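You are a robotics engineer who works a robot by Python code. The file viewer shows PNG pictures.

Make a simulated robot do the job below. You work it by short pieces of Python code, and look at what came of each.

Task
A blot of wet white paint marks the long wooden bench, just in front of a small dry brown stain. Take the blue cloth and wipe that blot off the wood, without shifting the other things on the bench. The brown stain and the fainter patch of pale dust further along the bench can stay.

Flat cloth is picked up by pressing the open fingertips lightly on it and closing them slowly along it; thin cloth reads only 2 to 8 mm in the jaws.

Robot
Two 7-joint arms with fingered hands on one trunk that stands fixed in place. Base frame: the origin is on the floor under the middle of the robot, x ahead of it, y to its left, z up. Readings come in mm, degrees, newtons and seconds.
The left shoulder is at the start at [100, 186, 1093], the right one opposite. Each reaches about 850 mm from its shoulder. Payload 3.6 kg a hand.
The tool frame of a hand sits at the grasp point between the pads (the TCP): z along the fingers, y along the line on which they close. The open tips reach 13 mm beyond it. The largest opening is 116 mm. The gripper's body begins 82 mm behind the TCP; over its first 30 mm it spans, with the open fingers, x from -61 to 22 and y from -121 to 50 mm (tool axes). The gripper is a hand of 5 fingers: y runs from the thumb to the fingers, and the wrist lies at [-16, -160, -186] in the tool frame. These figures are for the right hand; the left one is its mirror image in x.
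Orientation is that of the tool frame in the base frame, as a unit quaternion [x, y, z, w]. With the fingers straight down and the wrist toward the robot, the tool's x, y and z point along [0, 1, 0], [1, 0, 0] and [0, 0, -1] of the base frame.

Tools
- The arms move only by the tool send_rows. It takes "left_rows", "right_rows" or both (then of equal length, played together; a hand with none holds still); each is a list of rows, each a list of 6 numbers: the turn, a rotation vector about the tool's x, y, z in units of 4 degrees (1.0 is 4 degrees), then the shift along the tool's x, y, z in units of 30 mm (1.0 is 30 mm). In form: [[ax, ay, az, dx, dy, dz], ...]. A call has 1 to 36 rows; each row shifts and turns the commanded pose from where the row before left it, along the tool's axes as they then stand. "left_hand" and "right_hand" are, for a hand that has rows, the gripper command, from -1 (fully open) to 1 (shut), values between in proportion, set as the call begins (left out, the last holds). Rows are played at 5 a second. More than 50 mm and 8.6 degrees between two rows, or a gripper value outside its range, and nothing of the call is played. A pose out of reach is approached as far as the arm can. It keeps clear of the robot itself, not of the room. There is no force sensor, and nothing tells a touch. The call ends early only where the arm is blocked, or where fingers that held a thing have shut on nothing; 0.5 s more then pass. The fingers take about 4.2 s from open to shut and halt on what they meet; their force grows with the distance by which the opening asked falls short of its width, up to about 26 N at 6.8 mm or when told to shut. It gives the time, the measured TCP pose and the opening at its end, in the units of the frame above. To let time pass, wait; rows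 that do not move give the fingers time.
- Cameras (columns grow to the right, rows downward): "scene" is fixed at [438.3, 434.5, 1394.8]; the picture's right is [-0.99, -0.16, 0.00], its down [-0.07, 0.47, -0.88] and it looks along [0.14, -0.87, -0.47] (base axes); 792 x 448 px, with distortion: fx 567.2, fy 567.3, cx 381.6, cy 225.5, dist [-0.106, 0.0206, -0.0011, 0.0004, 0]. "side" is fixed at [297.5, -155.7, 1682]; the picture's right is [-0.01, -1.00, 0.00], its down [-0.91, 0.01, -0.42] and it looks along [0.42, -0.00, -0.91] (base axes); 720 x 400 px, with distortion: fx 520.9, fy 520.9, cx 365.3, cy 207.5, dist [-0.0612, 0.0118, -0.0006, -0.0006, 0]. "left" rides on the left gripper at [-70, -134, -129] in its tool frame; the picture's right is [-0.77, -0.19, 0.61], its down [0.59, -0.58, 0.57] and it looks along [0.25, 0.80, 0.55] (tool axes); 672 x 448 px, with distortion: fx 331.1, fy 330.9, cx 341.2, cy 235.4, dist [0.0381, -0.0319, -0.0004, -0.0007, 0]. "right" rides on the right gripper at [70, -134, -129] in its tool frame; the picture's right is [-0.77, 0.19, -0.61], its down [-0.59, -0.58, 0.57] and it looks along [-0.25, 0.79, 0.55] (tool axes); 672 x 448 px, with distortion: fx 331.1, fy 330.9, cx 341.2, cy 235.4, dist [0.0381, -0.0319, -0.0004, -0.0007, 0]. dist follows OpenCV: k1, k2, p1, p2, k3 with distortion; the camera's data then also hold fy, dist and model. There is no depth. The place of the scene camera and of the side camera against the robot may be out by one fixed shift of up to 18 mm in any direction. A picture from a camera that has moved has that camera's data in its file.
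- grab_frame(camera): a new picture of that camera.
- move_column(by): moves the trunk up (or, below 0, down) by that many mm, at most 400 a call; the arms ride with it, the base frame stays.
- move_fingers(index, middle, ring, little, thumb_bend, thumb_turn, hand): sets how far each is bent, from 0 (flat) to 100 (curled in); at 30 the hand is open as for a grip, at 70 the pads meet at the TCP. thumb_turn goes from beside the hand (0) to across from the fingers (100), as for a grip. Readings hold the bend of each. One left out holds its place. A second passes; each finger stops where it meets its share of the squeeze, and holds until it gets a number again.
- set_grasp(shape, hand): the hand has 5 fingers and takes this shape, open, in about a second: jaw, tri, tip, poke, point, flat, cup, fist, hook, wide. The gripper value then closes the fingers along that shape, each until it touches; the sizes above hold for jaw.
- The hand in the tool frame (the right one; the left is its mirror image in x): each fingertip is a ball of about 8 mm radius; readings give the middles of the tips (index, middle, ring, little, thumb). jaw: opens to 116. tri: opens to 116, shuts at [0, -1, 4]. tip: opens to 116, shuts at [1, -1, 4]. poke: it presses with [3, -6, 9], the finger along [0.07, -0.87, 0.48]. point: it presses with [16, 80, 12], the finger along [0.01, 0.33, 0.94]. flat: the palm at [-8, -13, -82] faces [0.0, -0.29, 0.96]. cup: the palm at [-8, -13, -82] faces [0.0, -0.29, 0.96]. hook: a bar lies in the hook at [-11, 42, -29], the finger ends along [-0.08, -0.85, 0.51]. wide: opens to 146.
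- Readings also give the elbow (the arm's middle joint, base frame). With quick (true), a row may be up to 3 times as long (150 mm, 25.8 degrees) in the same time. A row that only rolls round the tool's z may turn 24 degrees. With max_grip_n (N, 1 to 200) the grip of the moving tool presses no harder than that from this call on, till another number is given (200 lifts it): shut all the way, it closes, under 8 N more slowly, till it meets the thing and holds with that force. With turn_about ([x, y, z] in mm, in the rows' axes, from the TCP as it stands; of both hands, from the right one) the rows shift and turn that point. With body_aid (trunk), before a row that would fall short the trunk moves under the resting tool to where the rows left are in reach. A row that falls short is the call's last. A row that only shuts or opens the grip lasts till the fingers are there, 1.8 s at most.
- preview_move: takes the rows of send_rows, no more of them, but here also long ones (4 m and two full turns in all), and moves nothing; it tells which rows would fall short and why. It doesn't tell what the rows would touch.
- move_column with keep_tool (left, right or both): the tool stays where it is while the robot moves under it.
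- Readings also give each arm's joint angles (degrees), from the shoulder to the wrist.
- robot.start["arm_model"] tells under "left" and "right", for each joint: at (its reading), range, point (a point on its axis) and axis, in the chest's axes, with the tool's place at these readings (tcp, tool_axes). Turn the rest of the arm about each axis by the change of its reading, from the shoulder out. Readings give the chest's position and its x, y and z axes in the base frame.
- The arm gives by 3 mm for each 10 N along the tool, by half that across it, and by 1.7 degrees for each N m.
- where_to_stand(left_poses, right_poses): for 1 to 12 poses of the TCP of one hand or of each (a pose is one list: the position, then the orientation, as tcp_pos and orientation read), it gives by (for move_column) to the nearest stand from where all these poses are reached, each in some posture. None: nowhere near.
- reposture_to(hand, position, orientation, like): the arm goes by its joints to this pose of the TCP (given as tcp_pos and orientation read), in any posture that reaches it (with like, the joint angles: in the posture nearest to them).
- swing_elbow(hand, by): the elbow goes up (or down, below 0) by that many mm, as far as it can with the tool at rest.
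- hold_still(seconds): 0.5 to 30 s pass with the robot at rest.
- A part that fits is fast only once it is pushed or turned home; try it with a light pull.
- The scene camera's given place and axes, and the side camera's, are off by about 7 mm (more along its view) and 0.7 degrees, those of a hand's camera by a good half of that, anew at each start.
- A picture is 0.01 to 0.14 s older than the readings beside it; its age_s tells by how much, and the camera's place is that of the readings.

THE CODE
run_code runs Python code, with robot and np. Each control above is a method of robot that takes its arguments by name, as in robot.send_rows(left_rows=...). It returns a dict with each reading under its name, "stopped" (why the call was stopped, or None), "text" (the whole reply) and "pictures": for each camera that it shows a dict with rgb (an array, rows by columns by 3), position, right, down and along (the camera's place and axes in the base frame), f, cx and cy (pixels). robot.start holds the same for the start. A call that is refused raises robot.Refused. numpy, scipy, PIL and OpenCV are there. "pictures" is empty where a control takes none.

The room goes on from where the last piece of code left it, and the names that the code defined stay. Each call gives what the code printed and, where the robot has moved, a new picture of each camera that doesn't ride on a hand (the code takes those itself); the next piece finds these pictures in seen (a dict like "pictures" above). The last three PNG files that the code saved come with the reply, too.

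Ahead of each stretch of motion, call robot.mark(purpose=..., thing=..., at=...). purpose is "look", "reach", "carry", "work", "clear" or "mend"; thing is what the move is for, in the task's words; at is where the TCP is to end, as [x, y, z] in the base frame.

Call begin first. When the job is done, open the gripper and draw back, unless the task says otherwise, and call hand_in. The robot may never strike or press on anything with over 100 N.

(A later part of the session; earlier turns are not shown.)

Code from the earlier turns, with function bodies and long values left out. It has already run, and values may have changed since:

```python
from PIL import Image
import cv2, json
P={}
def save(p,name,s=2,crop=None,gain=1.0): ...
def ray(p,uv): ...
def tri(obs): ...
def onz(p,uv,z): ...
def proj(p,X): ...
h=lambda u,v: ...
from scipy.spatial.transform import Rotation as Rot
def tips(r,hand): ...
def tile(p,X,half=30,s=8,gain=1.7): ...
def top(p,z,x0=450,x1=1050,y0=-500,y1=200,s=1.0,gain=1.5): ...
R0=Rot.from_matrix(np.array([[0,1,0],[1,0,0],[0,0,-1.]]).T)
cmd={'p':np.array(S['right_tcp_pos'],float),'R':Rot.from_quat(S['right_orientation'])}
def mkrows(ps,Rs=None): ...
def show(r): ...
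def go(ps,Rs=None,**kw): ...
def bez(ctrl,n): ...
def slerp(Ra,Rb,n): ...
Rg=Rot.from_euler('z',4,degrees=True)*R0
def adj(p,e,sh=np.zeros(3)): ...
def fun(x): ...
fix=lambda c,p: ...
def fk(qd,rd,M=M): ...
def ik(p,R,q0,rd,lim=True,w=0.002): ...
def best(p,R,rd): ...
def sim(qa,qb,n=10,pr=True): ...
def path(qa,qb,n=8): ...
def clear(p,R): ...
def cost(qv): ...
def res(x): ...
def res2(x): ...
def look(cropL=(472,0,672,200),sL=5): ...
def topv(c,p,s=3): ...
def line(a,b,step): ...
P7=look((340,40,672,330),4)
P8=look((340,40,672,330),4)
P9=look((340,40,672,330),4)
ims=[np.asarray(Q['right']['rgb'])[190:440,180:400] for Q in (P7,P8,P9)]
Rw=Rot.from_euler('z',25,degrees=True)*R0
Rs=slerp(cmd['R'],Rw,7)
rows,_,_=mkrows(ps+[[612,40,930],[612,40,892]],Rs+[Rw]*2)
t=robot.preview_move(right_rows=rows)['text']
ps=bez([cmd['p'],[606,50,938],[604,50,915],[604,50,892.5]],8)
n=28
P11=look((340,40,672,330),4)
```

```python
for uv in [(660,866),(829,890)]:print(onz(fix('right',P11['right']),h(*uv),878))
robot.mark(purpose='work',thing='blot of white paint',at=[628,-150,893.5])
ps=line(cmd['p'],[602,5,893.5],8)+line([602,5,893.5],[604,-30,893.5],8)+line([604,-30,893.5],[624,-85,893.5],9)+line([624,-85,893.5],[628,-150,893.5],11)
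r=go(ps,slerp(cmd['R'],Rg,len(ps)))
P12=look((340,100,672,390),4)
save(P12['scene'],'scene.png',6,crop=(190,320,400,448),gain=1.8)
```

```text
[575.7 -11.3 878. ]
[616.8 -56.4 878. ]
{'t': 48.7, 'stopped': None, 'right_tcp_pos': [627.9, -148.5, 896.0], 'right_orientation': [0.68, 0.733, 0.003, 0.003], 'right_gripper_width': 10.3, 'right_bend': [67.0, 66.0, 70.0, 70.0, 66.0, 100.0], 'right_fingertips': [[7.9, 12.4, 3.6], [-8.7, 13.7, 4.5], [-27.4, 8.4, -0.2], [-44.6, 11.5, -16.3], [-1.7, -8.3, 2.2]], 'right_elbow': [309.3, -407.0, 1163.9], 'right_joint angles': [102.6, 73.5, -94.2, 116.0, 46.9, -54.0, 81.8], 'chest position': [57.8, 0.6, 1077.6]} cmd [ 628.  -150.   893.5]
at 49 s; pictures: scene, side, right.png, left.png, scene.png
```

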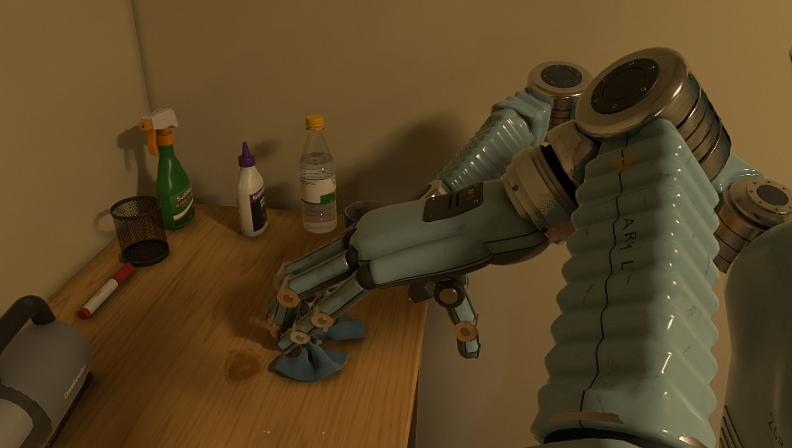

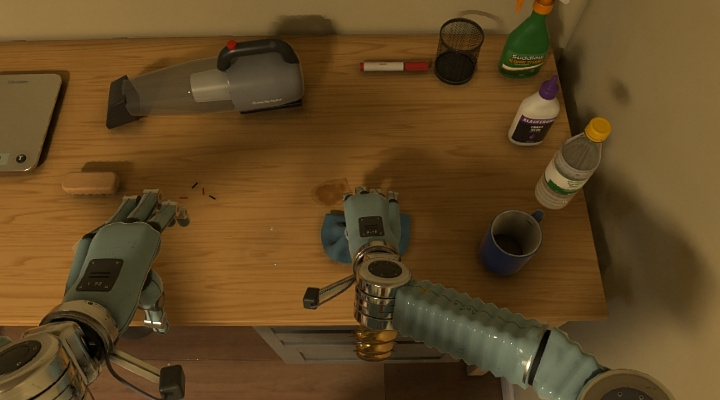

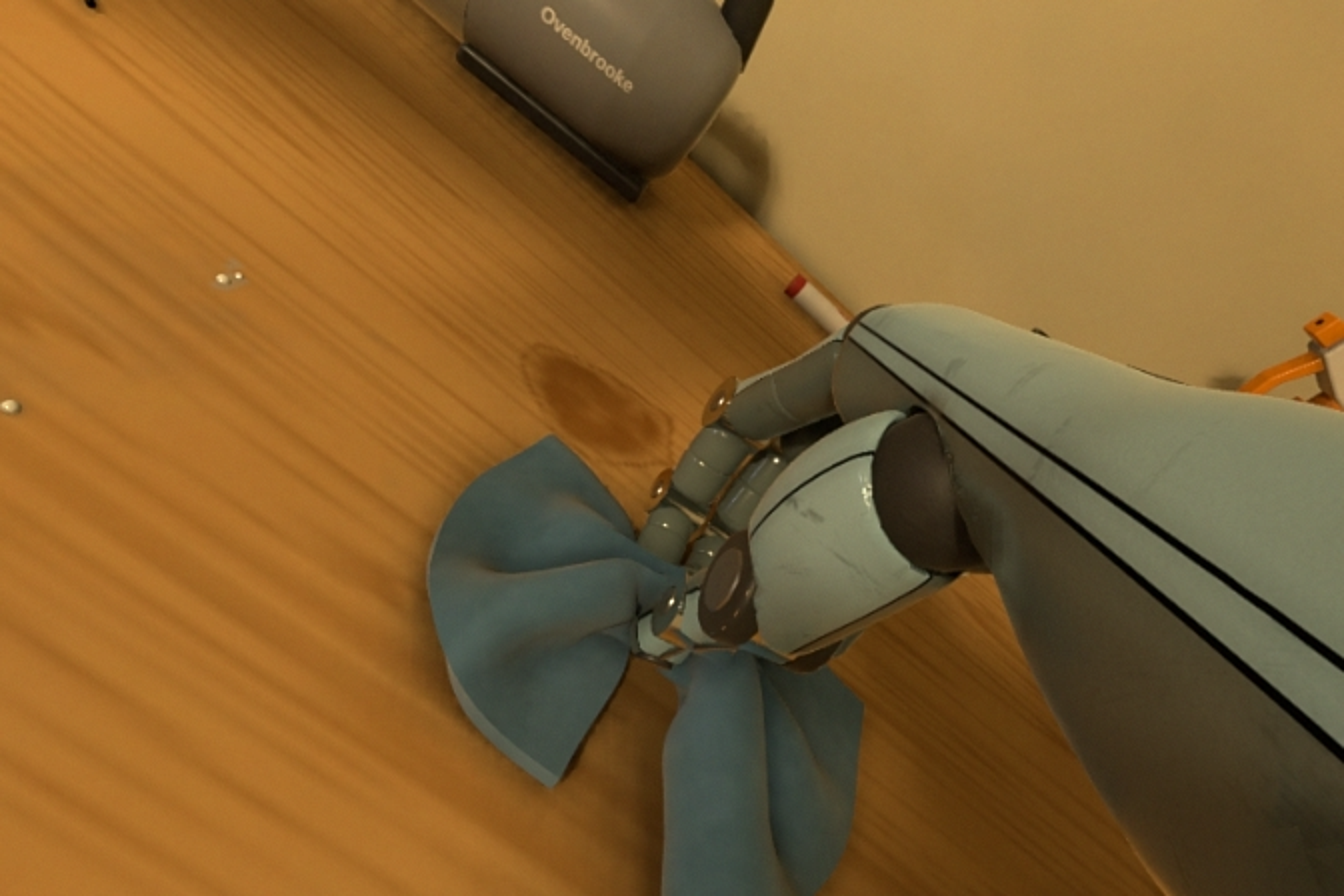

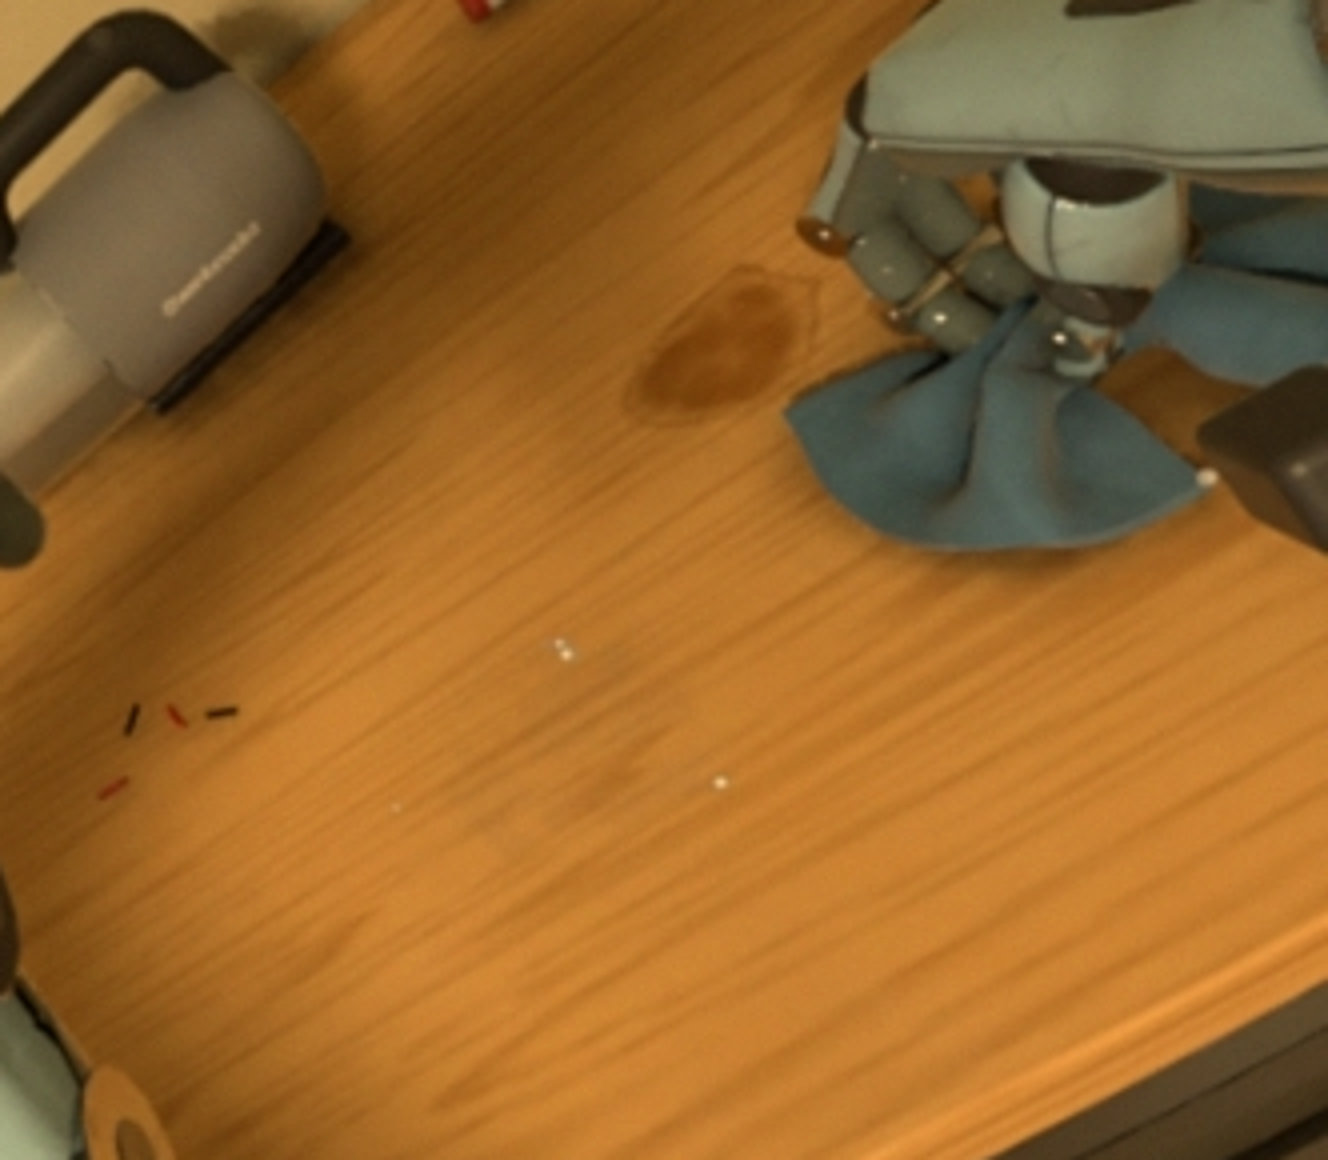

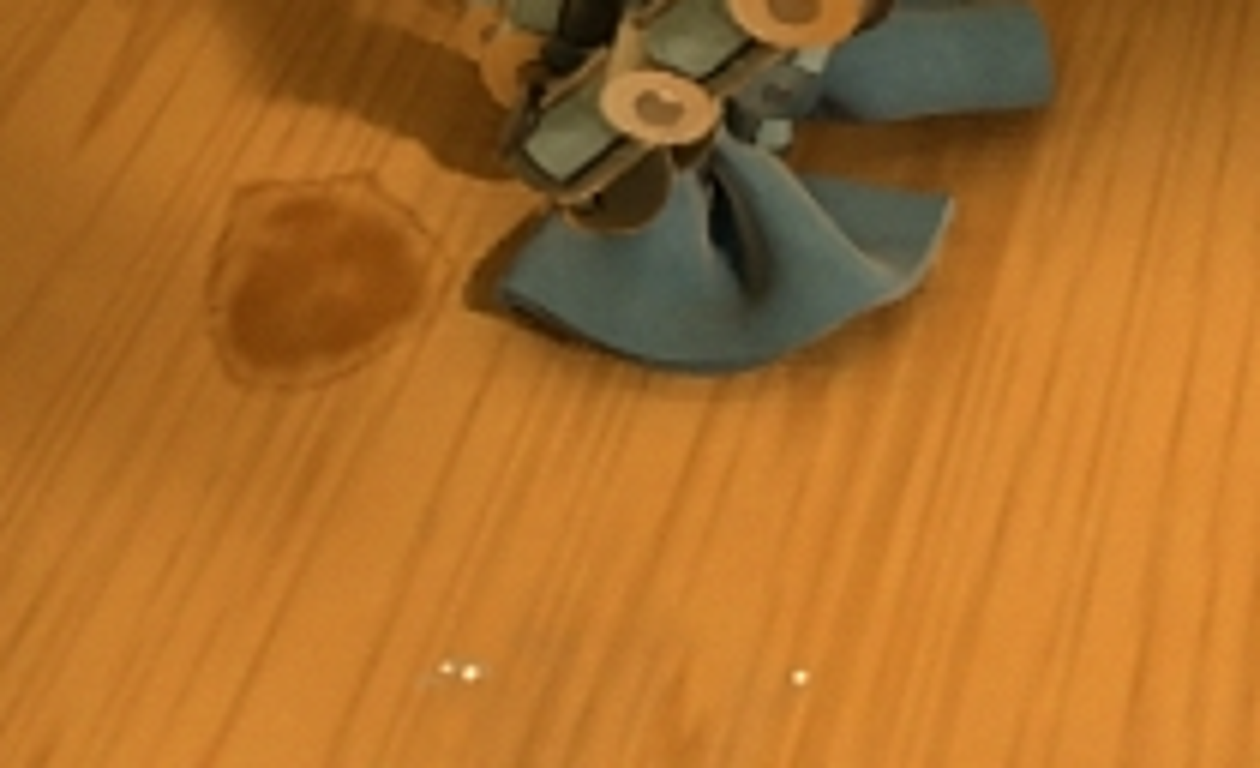

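```python
for uv in [(222,279),(238,276),(9,406)]:print(onz(fix('right',P12['right']),h(*uv),878))
print(onz(fix('left',P12['left']),(340+397/4,100+807/4),878))
def dmap(Q):
    out=[]
    for c in ('left','side'):
        a,b=[top(fix(c,X[c]),878,x0=520,x1=740,y0=-260,y1=140,s=3,gain=1.3).astype(np.float32) for X in (P,Q)]
        f=lambda a:cv2.GaussianBlur(a[...,2],(0,0),4)/(cv2.GaussianBlur(a[...,0],(0,0),4)+1)
        d=f(b)-f(a);d-=np.median(d[200:500,100:300]);g=np.clip(80+d*1500,0,255)
        im=np.vstack([b,np.dstack([g]*3)]).astype(np.uint8).copy()
        for y in range(-250,141,50):cv2.putText(im,str(y),((140-y)*3,680),0,.6,(255,0,0),2);cv2.line(im,((140-y)*3,660),((140-y)*3,700),(255,0,0))
        for x in range(550,740,50):cv2.putText(im,str(x),(0,660+(740-x)*3),0,.6,(255,0,0),2)
        out.append(im)
    Image.fromarray(np.hstack(out)).resize((1800,990)).save('d.png')
dmap(P12)
```

```text
[636.2   3.2 878. ]
[641.    2.4 878. ]
[571.8  -6.5 878. ]
[621.1  71.4 878. ]
at 49 s; pictures: d.png
```

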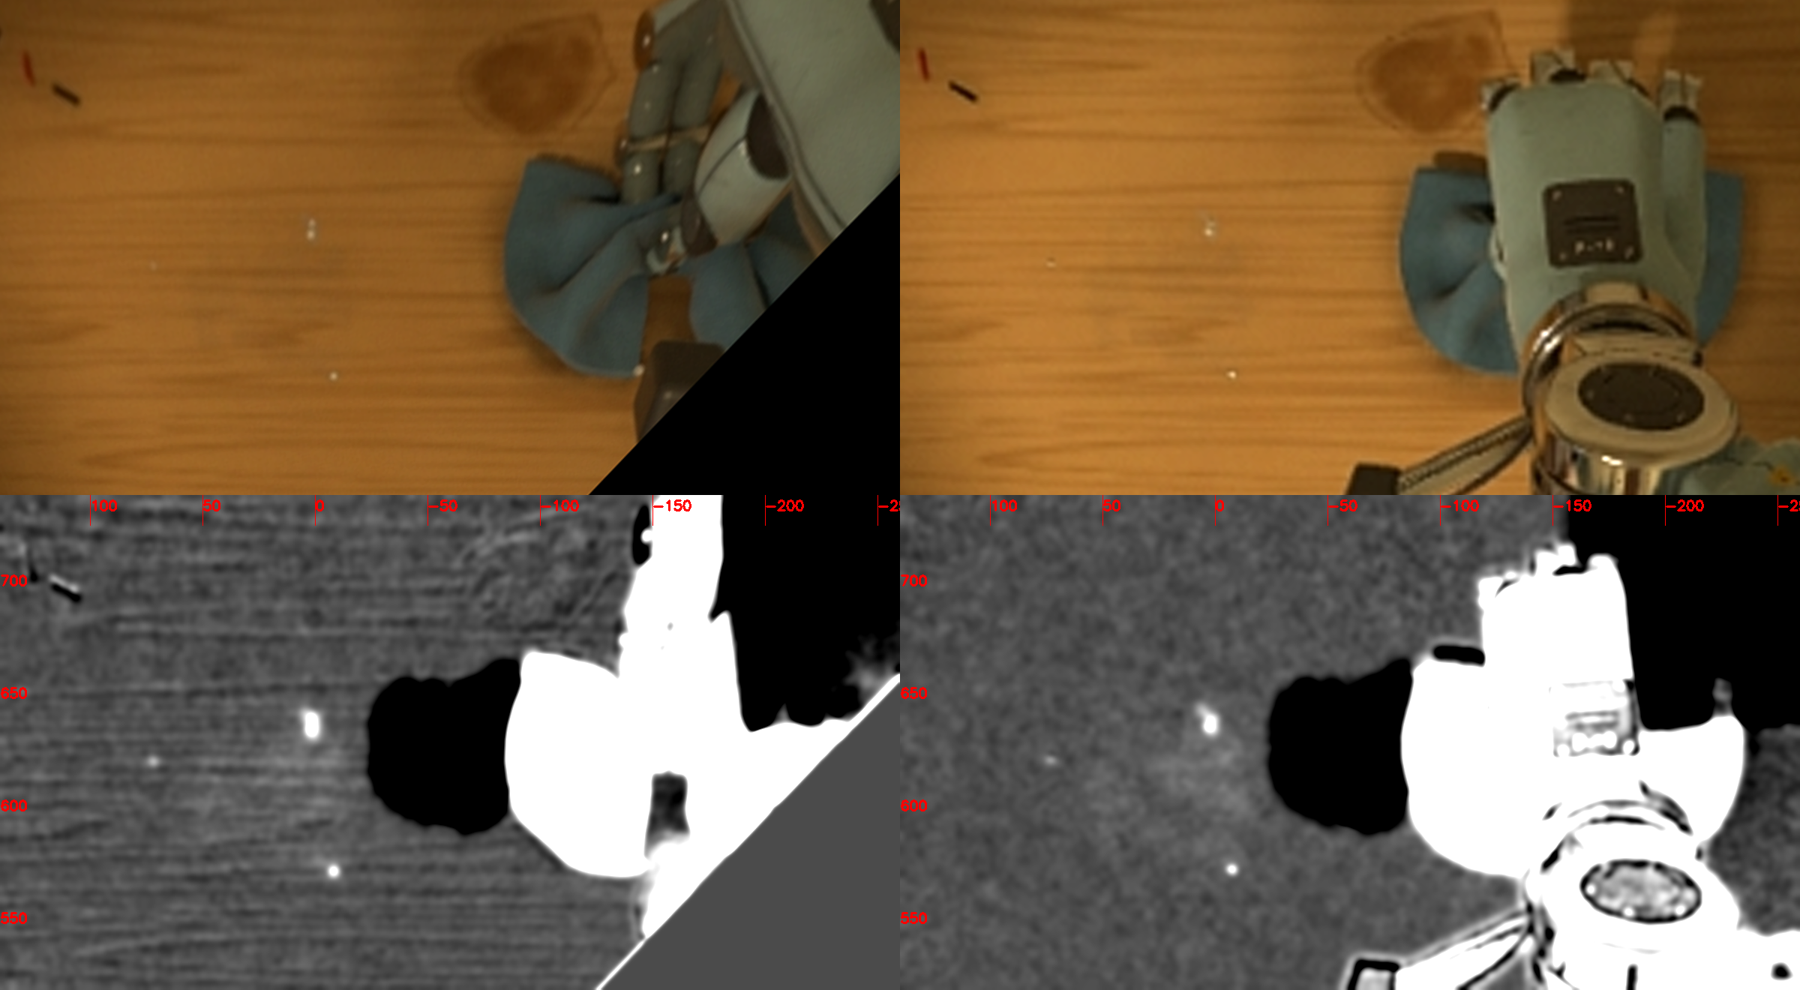

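```python
from scipy.interpolate import CubicSpline
W=np.array([[628,-150],[630,-75],[631,-5],[622,45],[606,60],[585,38],[567,0],[570,-45],[600,-110],[630,-160]],float)
tt=np.array([0,4.5,11,16,18.5,21.5,25.5,29.5,33,36])
cs=CubicSpline(tt,W);ps=[np.r_[cs(i),893.3] for i in range(1,37)]
Rs=[Rot.from_euler('z',np.interp(i,[0,14,26,36],[4,25,25,4]),degrees=True)*R0 for i in range(1,37)]
rows,_,_=mkrows(ps,Rs);t=robot.preview_move(right_rows=rows)['text'];print(t)
if t.startswith('every'):
    robot.mark(purpose='work',thing='blot of white paint',at=[630,-160,893.3])
    r=go(ps,Rs)
    P13=look((340,100,672,390),4);dmap(P13)
```

```text
every row is in reach
right fingertips at the last pose, as now bent (base frame): [[641.0, -152.0, 889.0], [643.0, -168.0, 889.0], [640.0, -187.0, 893.0], [644.0, -203.0, 910.0], [622.0, -162.0, 891.0]]
{'t': 56.3, 'stopped': None, 'right_tcp_pos': [630.1, -158.2, 897.9], 'right_orientation': [0.68, 0.733, 0.004, -0.001], 'right_gripper_width': 10.3, 'right_bend': [67.0, 67.0, 70.0, 70.0, 66.0, 100.0], 'right_fingertips': [[7.9, 12.4, 3.6], [-8.7, 13.7, 4.5], [-27.4, 8.4, -0.2], [-44.6, 11.5, -16.3], [-1.7, -8.3, 2.2]], 'right_elbow': [303.2, -407.5, 1169.0], 'right_joint angles': [102.8, 74.8, -95.0, 115.6, 47.6, -52.2, 80.9], 'chest position': [57.7, 0.6, 1078.0]} cmd [ 630.  -160.   893.3]
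at 56 s; pictures: scene, side, right.png, left.png, d.png
```

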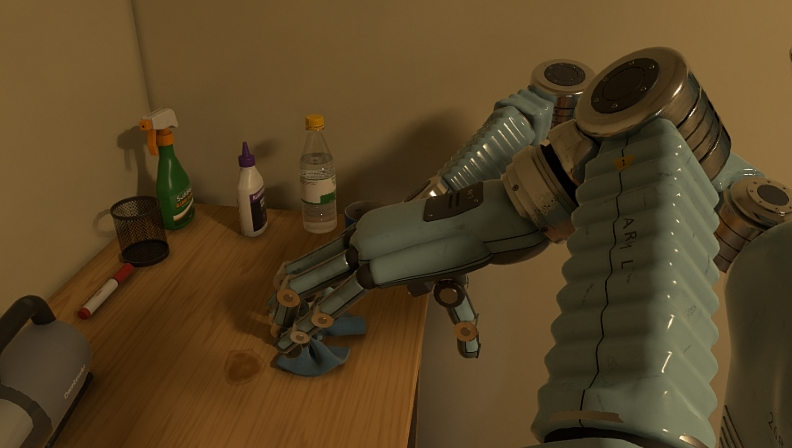

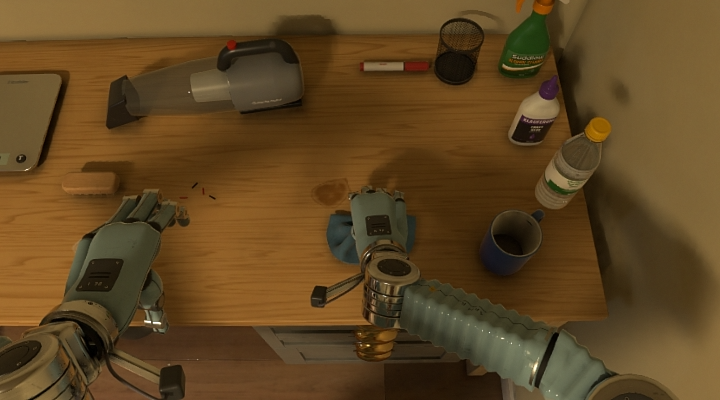

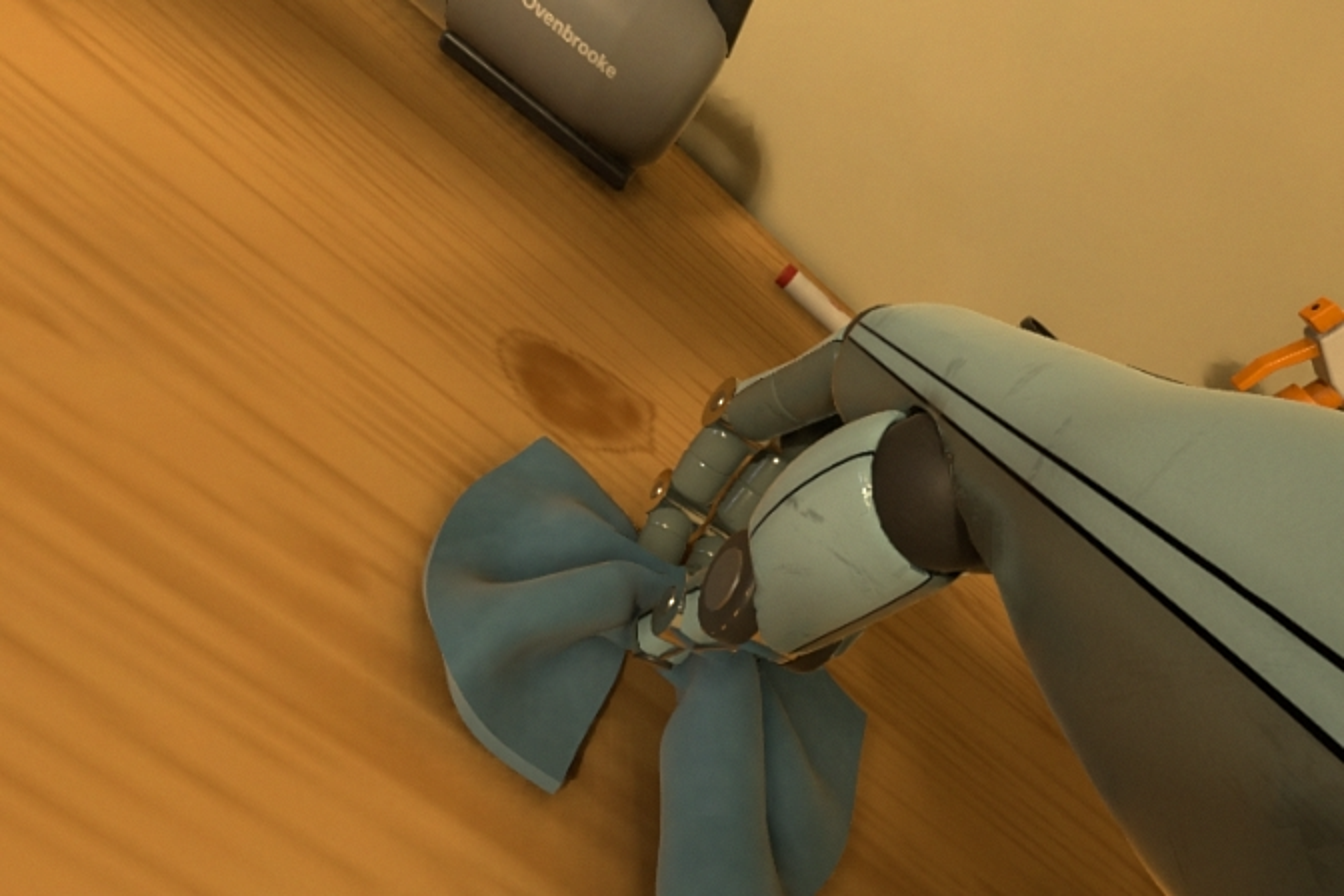

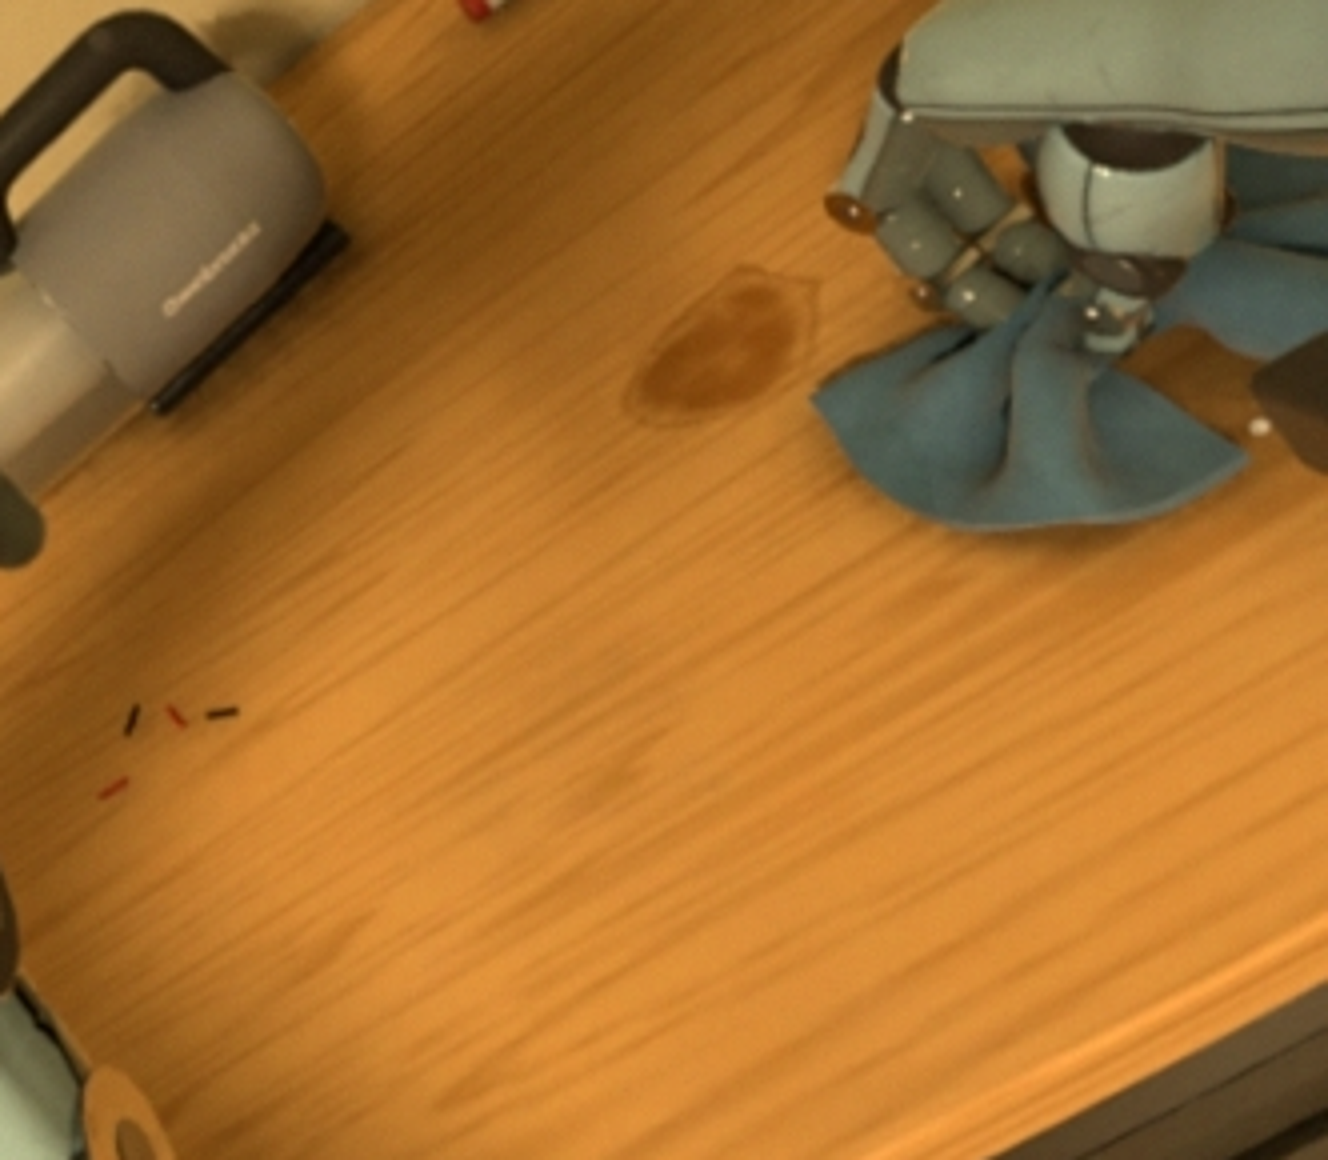

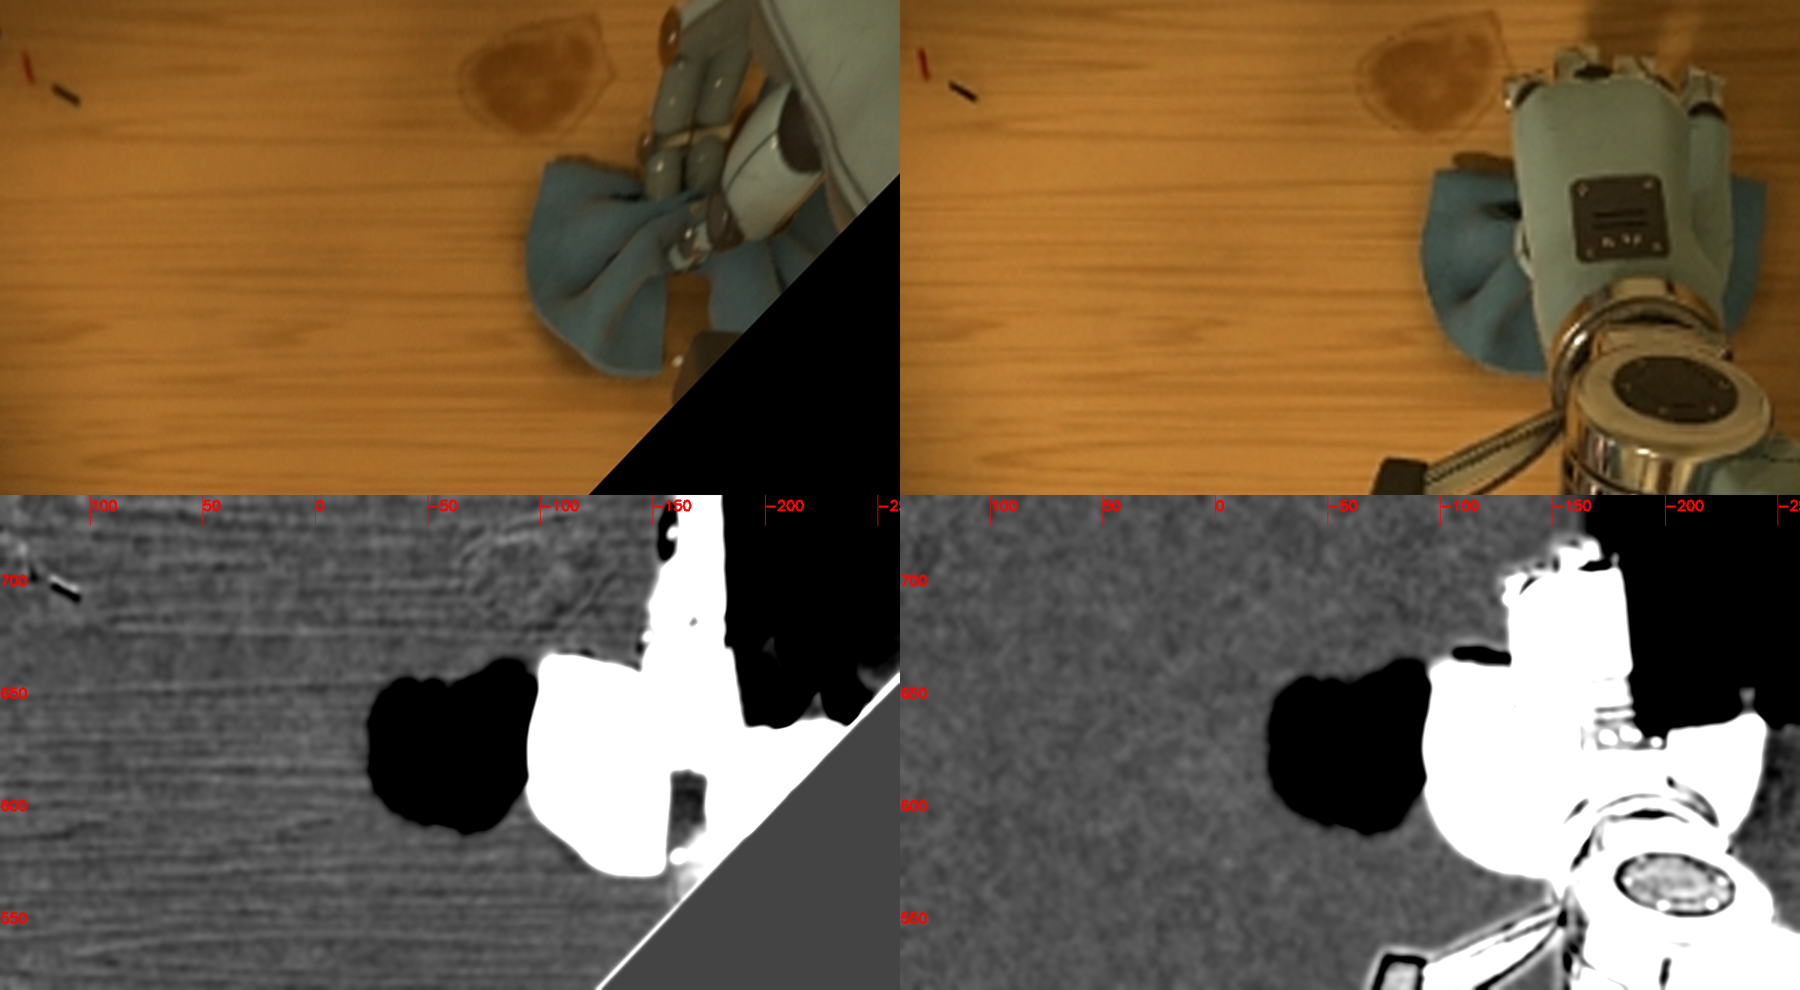

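```python
robot.mark(purpose='carry',thing='blue cloth',at=[722,-254,897])
r=go(bez([cmd['p'],[630,-160,950],[722,-254,950],[722,-254,897]],11))
P14=look((340,20,672,310),4);dmap(P14)
```

```text
{'t': 58.7, 'stopped': None, 'right_tcp_pos': [721.8, -255.0, 899.2], 'right_orientation': [0.681, 0.732, 0.003, -0.001], 'right_gripper_width': 10.3, 'right_bend': [67.0, 66.0, 70.0, 70.0, 66.0, 100.0], 'right_fingertips': [[7.9, 12.4, 3.6], [-8.7, 13.7, 4.5], [-27.4, 8.4, -0.2], [-44.6, 11.5, -16.3], [-1.7, -8.3, 2.2]], 'right_elbow': [311.6, -406.2, 1156.9], 'right_joint angles': [100.1, 73.3, -96.1, 88.0, 67.3, -35.4, 51.4], 'chest position': [57.1, -0.5, 1078.4]} cmd [ 722. -254.  897.]
at 59 s; pictures: scene, side, right.png, left.png, d.png
```

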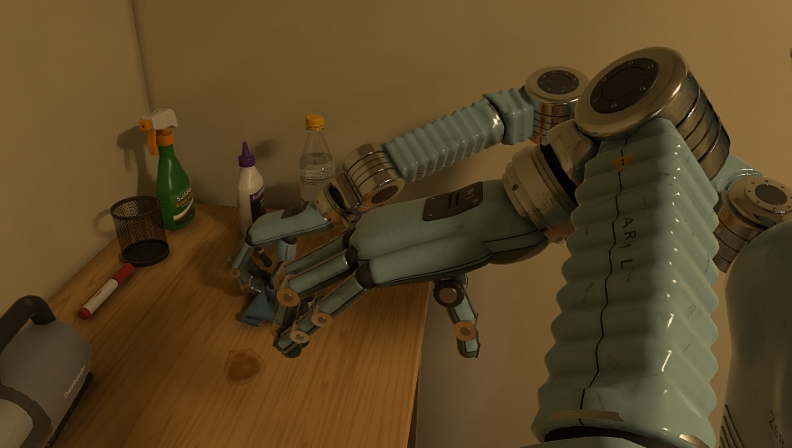

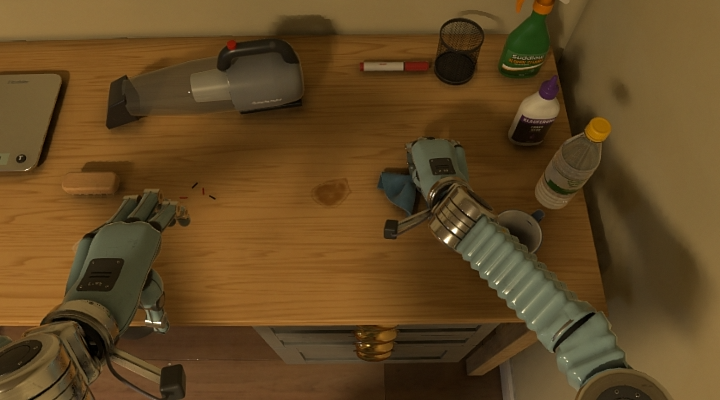

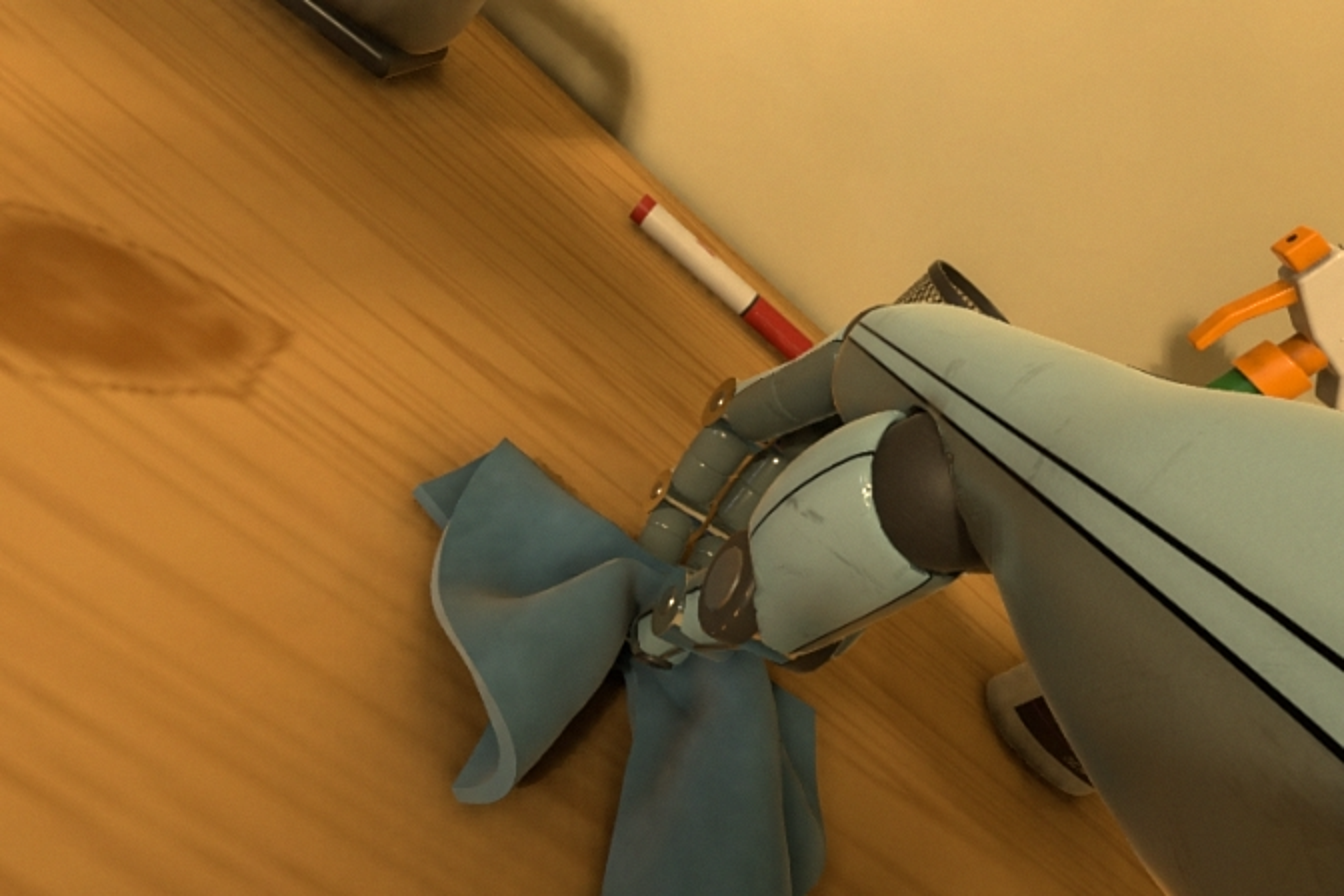

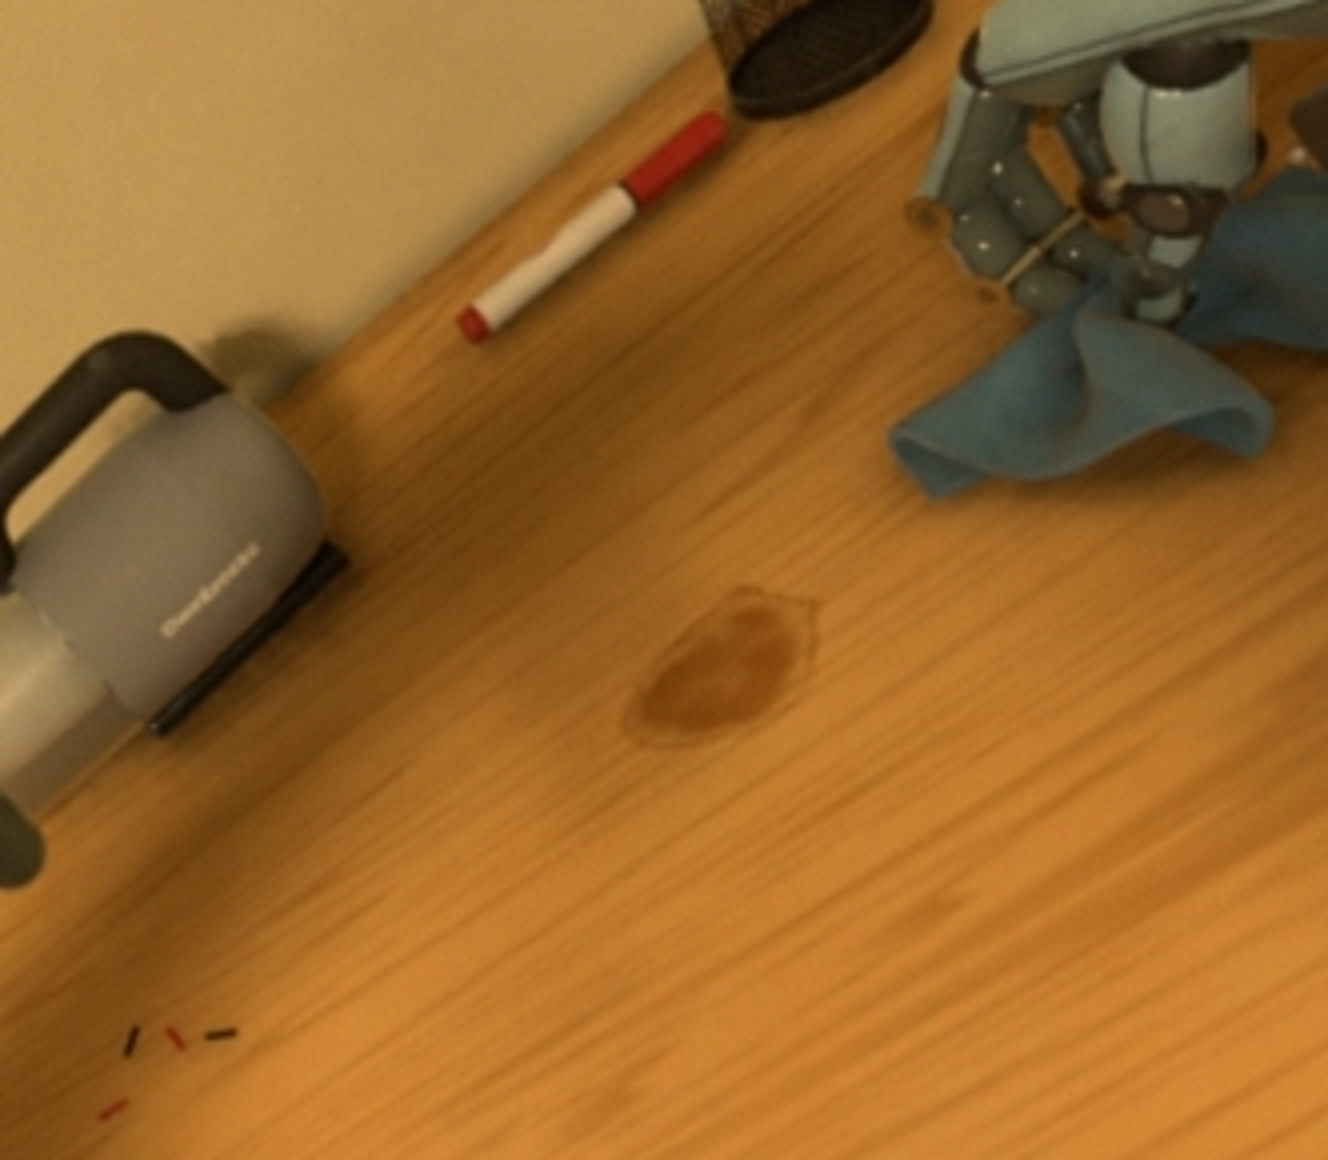

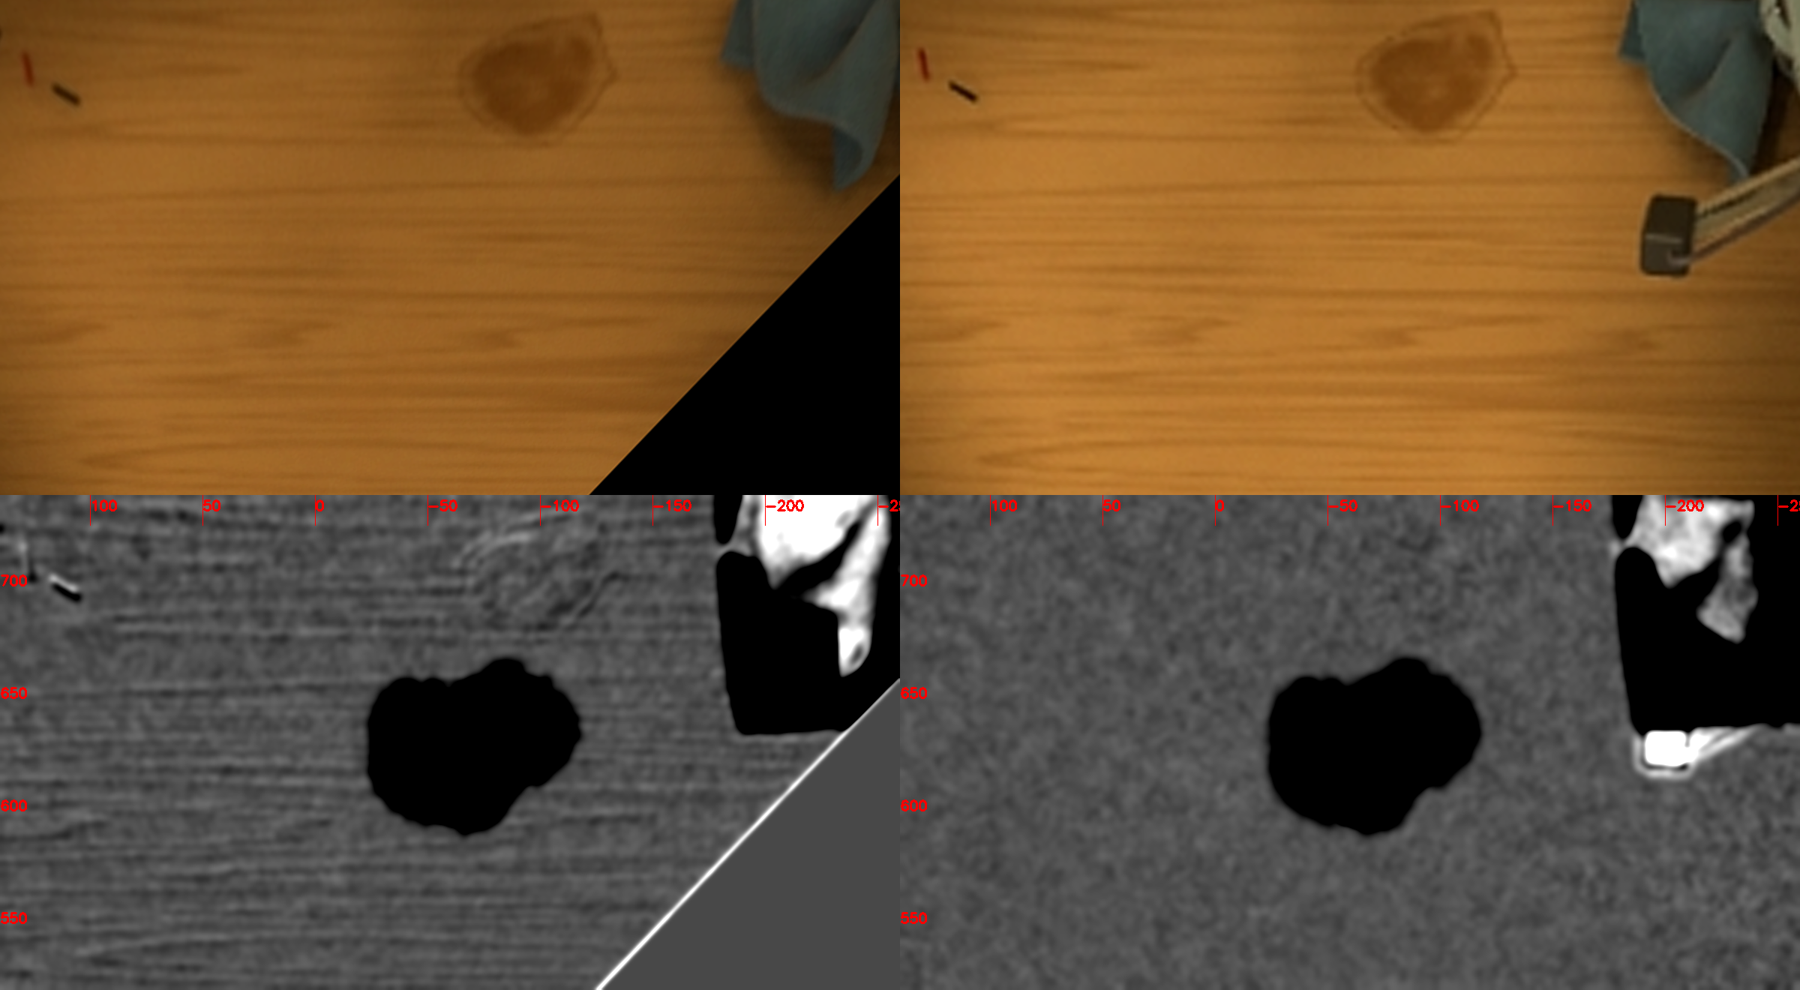

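```python
ps=[[722,-254,z] for z in (898,899,900,902,905)]+bez([[722,-254,905],[722,-254,1020],[680,-245,1070],[590,-240,1080]],12)
rows,_,_=mkrows(ps);t=robot.preview_move(right_rows=rows)['text'];print(t)
if t.startswith('every'):
    robot.mark(purpose='clear',thing='blue cloth',at=[590,-240,1080])
    r=go(ps,right_hand=-1.0)
    P15=look((0,0,672,448),2)
    save({'rgb':np.vstack([P['side']['rgb'],P15['side']['rgb']])},'cmp.png',2,gain=1.5)
```

```text
every row is in reach
right fingertips at the last pose, as now bent (base frame): [[602.0, -231.0, 1076.0], [604.0, -248.0, 1076.0], [600.0, -267.0, 1080.0], [604.0, -283.0, 1097.0], [582.0, -242.0, 1078.0]]
{'t': 62.8, 'stopped': None, 'right_tcp_pos': [590.0, -238.8, 1080.8], 'right_orientation': [0.682, 0.731, 0.001, -0.001], 'right_gripper_width': 115.3, 'right_bend': [30.0, 30.0, 30.0, 32.0, 30.0, 97.0], 'right_fingertips': [[8.8, 66.3, 4.3], [-9.7, 66.2, 4.4], [-26.2, 66.6, 0.1], [-44.2, 65.9, -19.3], [0.5, -66.4, 4.4]], 'right_elbow': [211.7, -449.7, 1222.4], 'right_joint angles': [122.3, 93.3, -89.1, 113.0, 82.6, -61.0, 48.3], 'chest position': [57.8, -0.1, 1079.1]} cmd [ 590. -240. 1080.]
at 63 s; pictures: scene, side, right.png, left.png, cmp.png
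```

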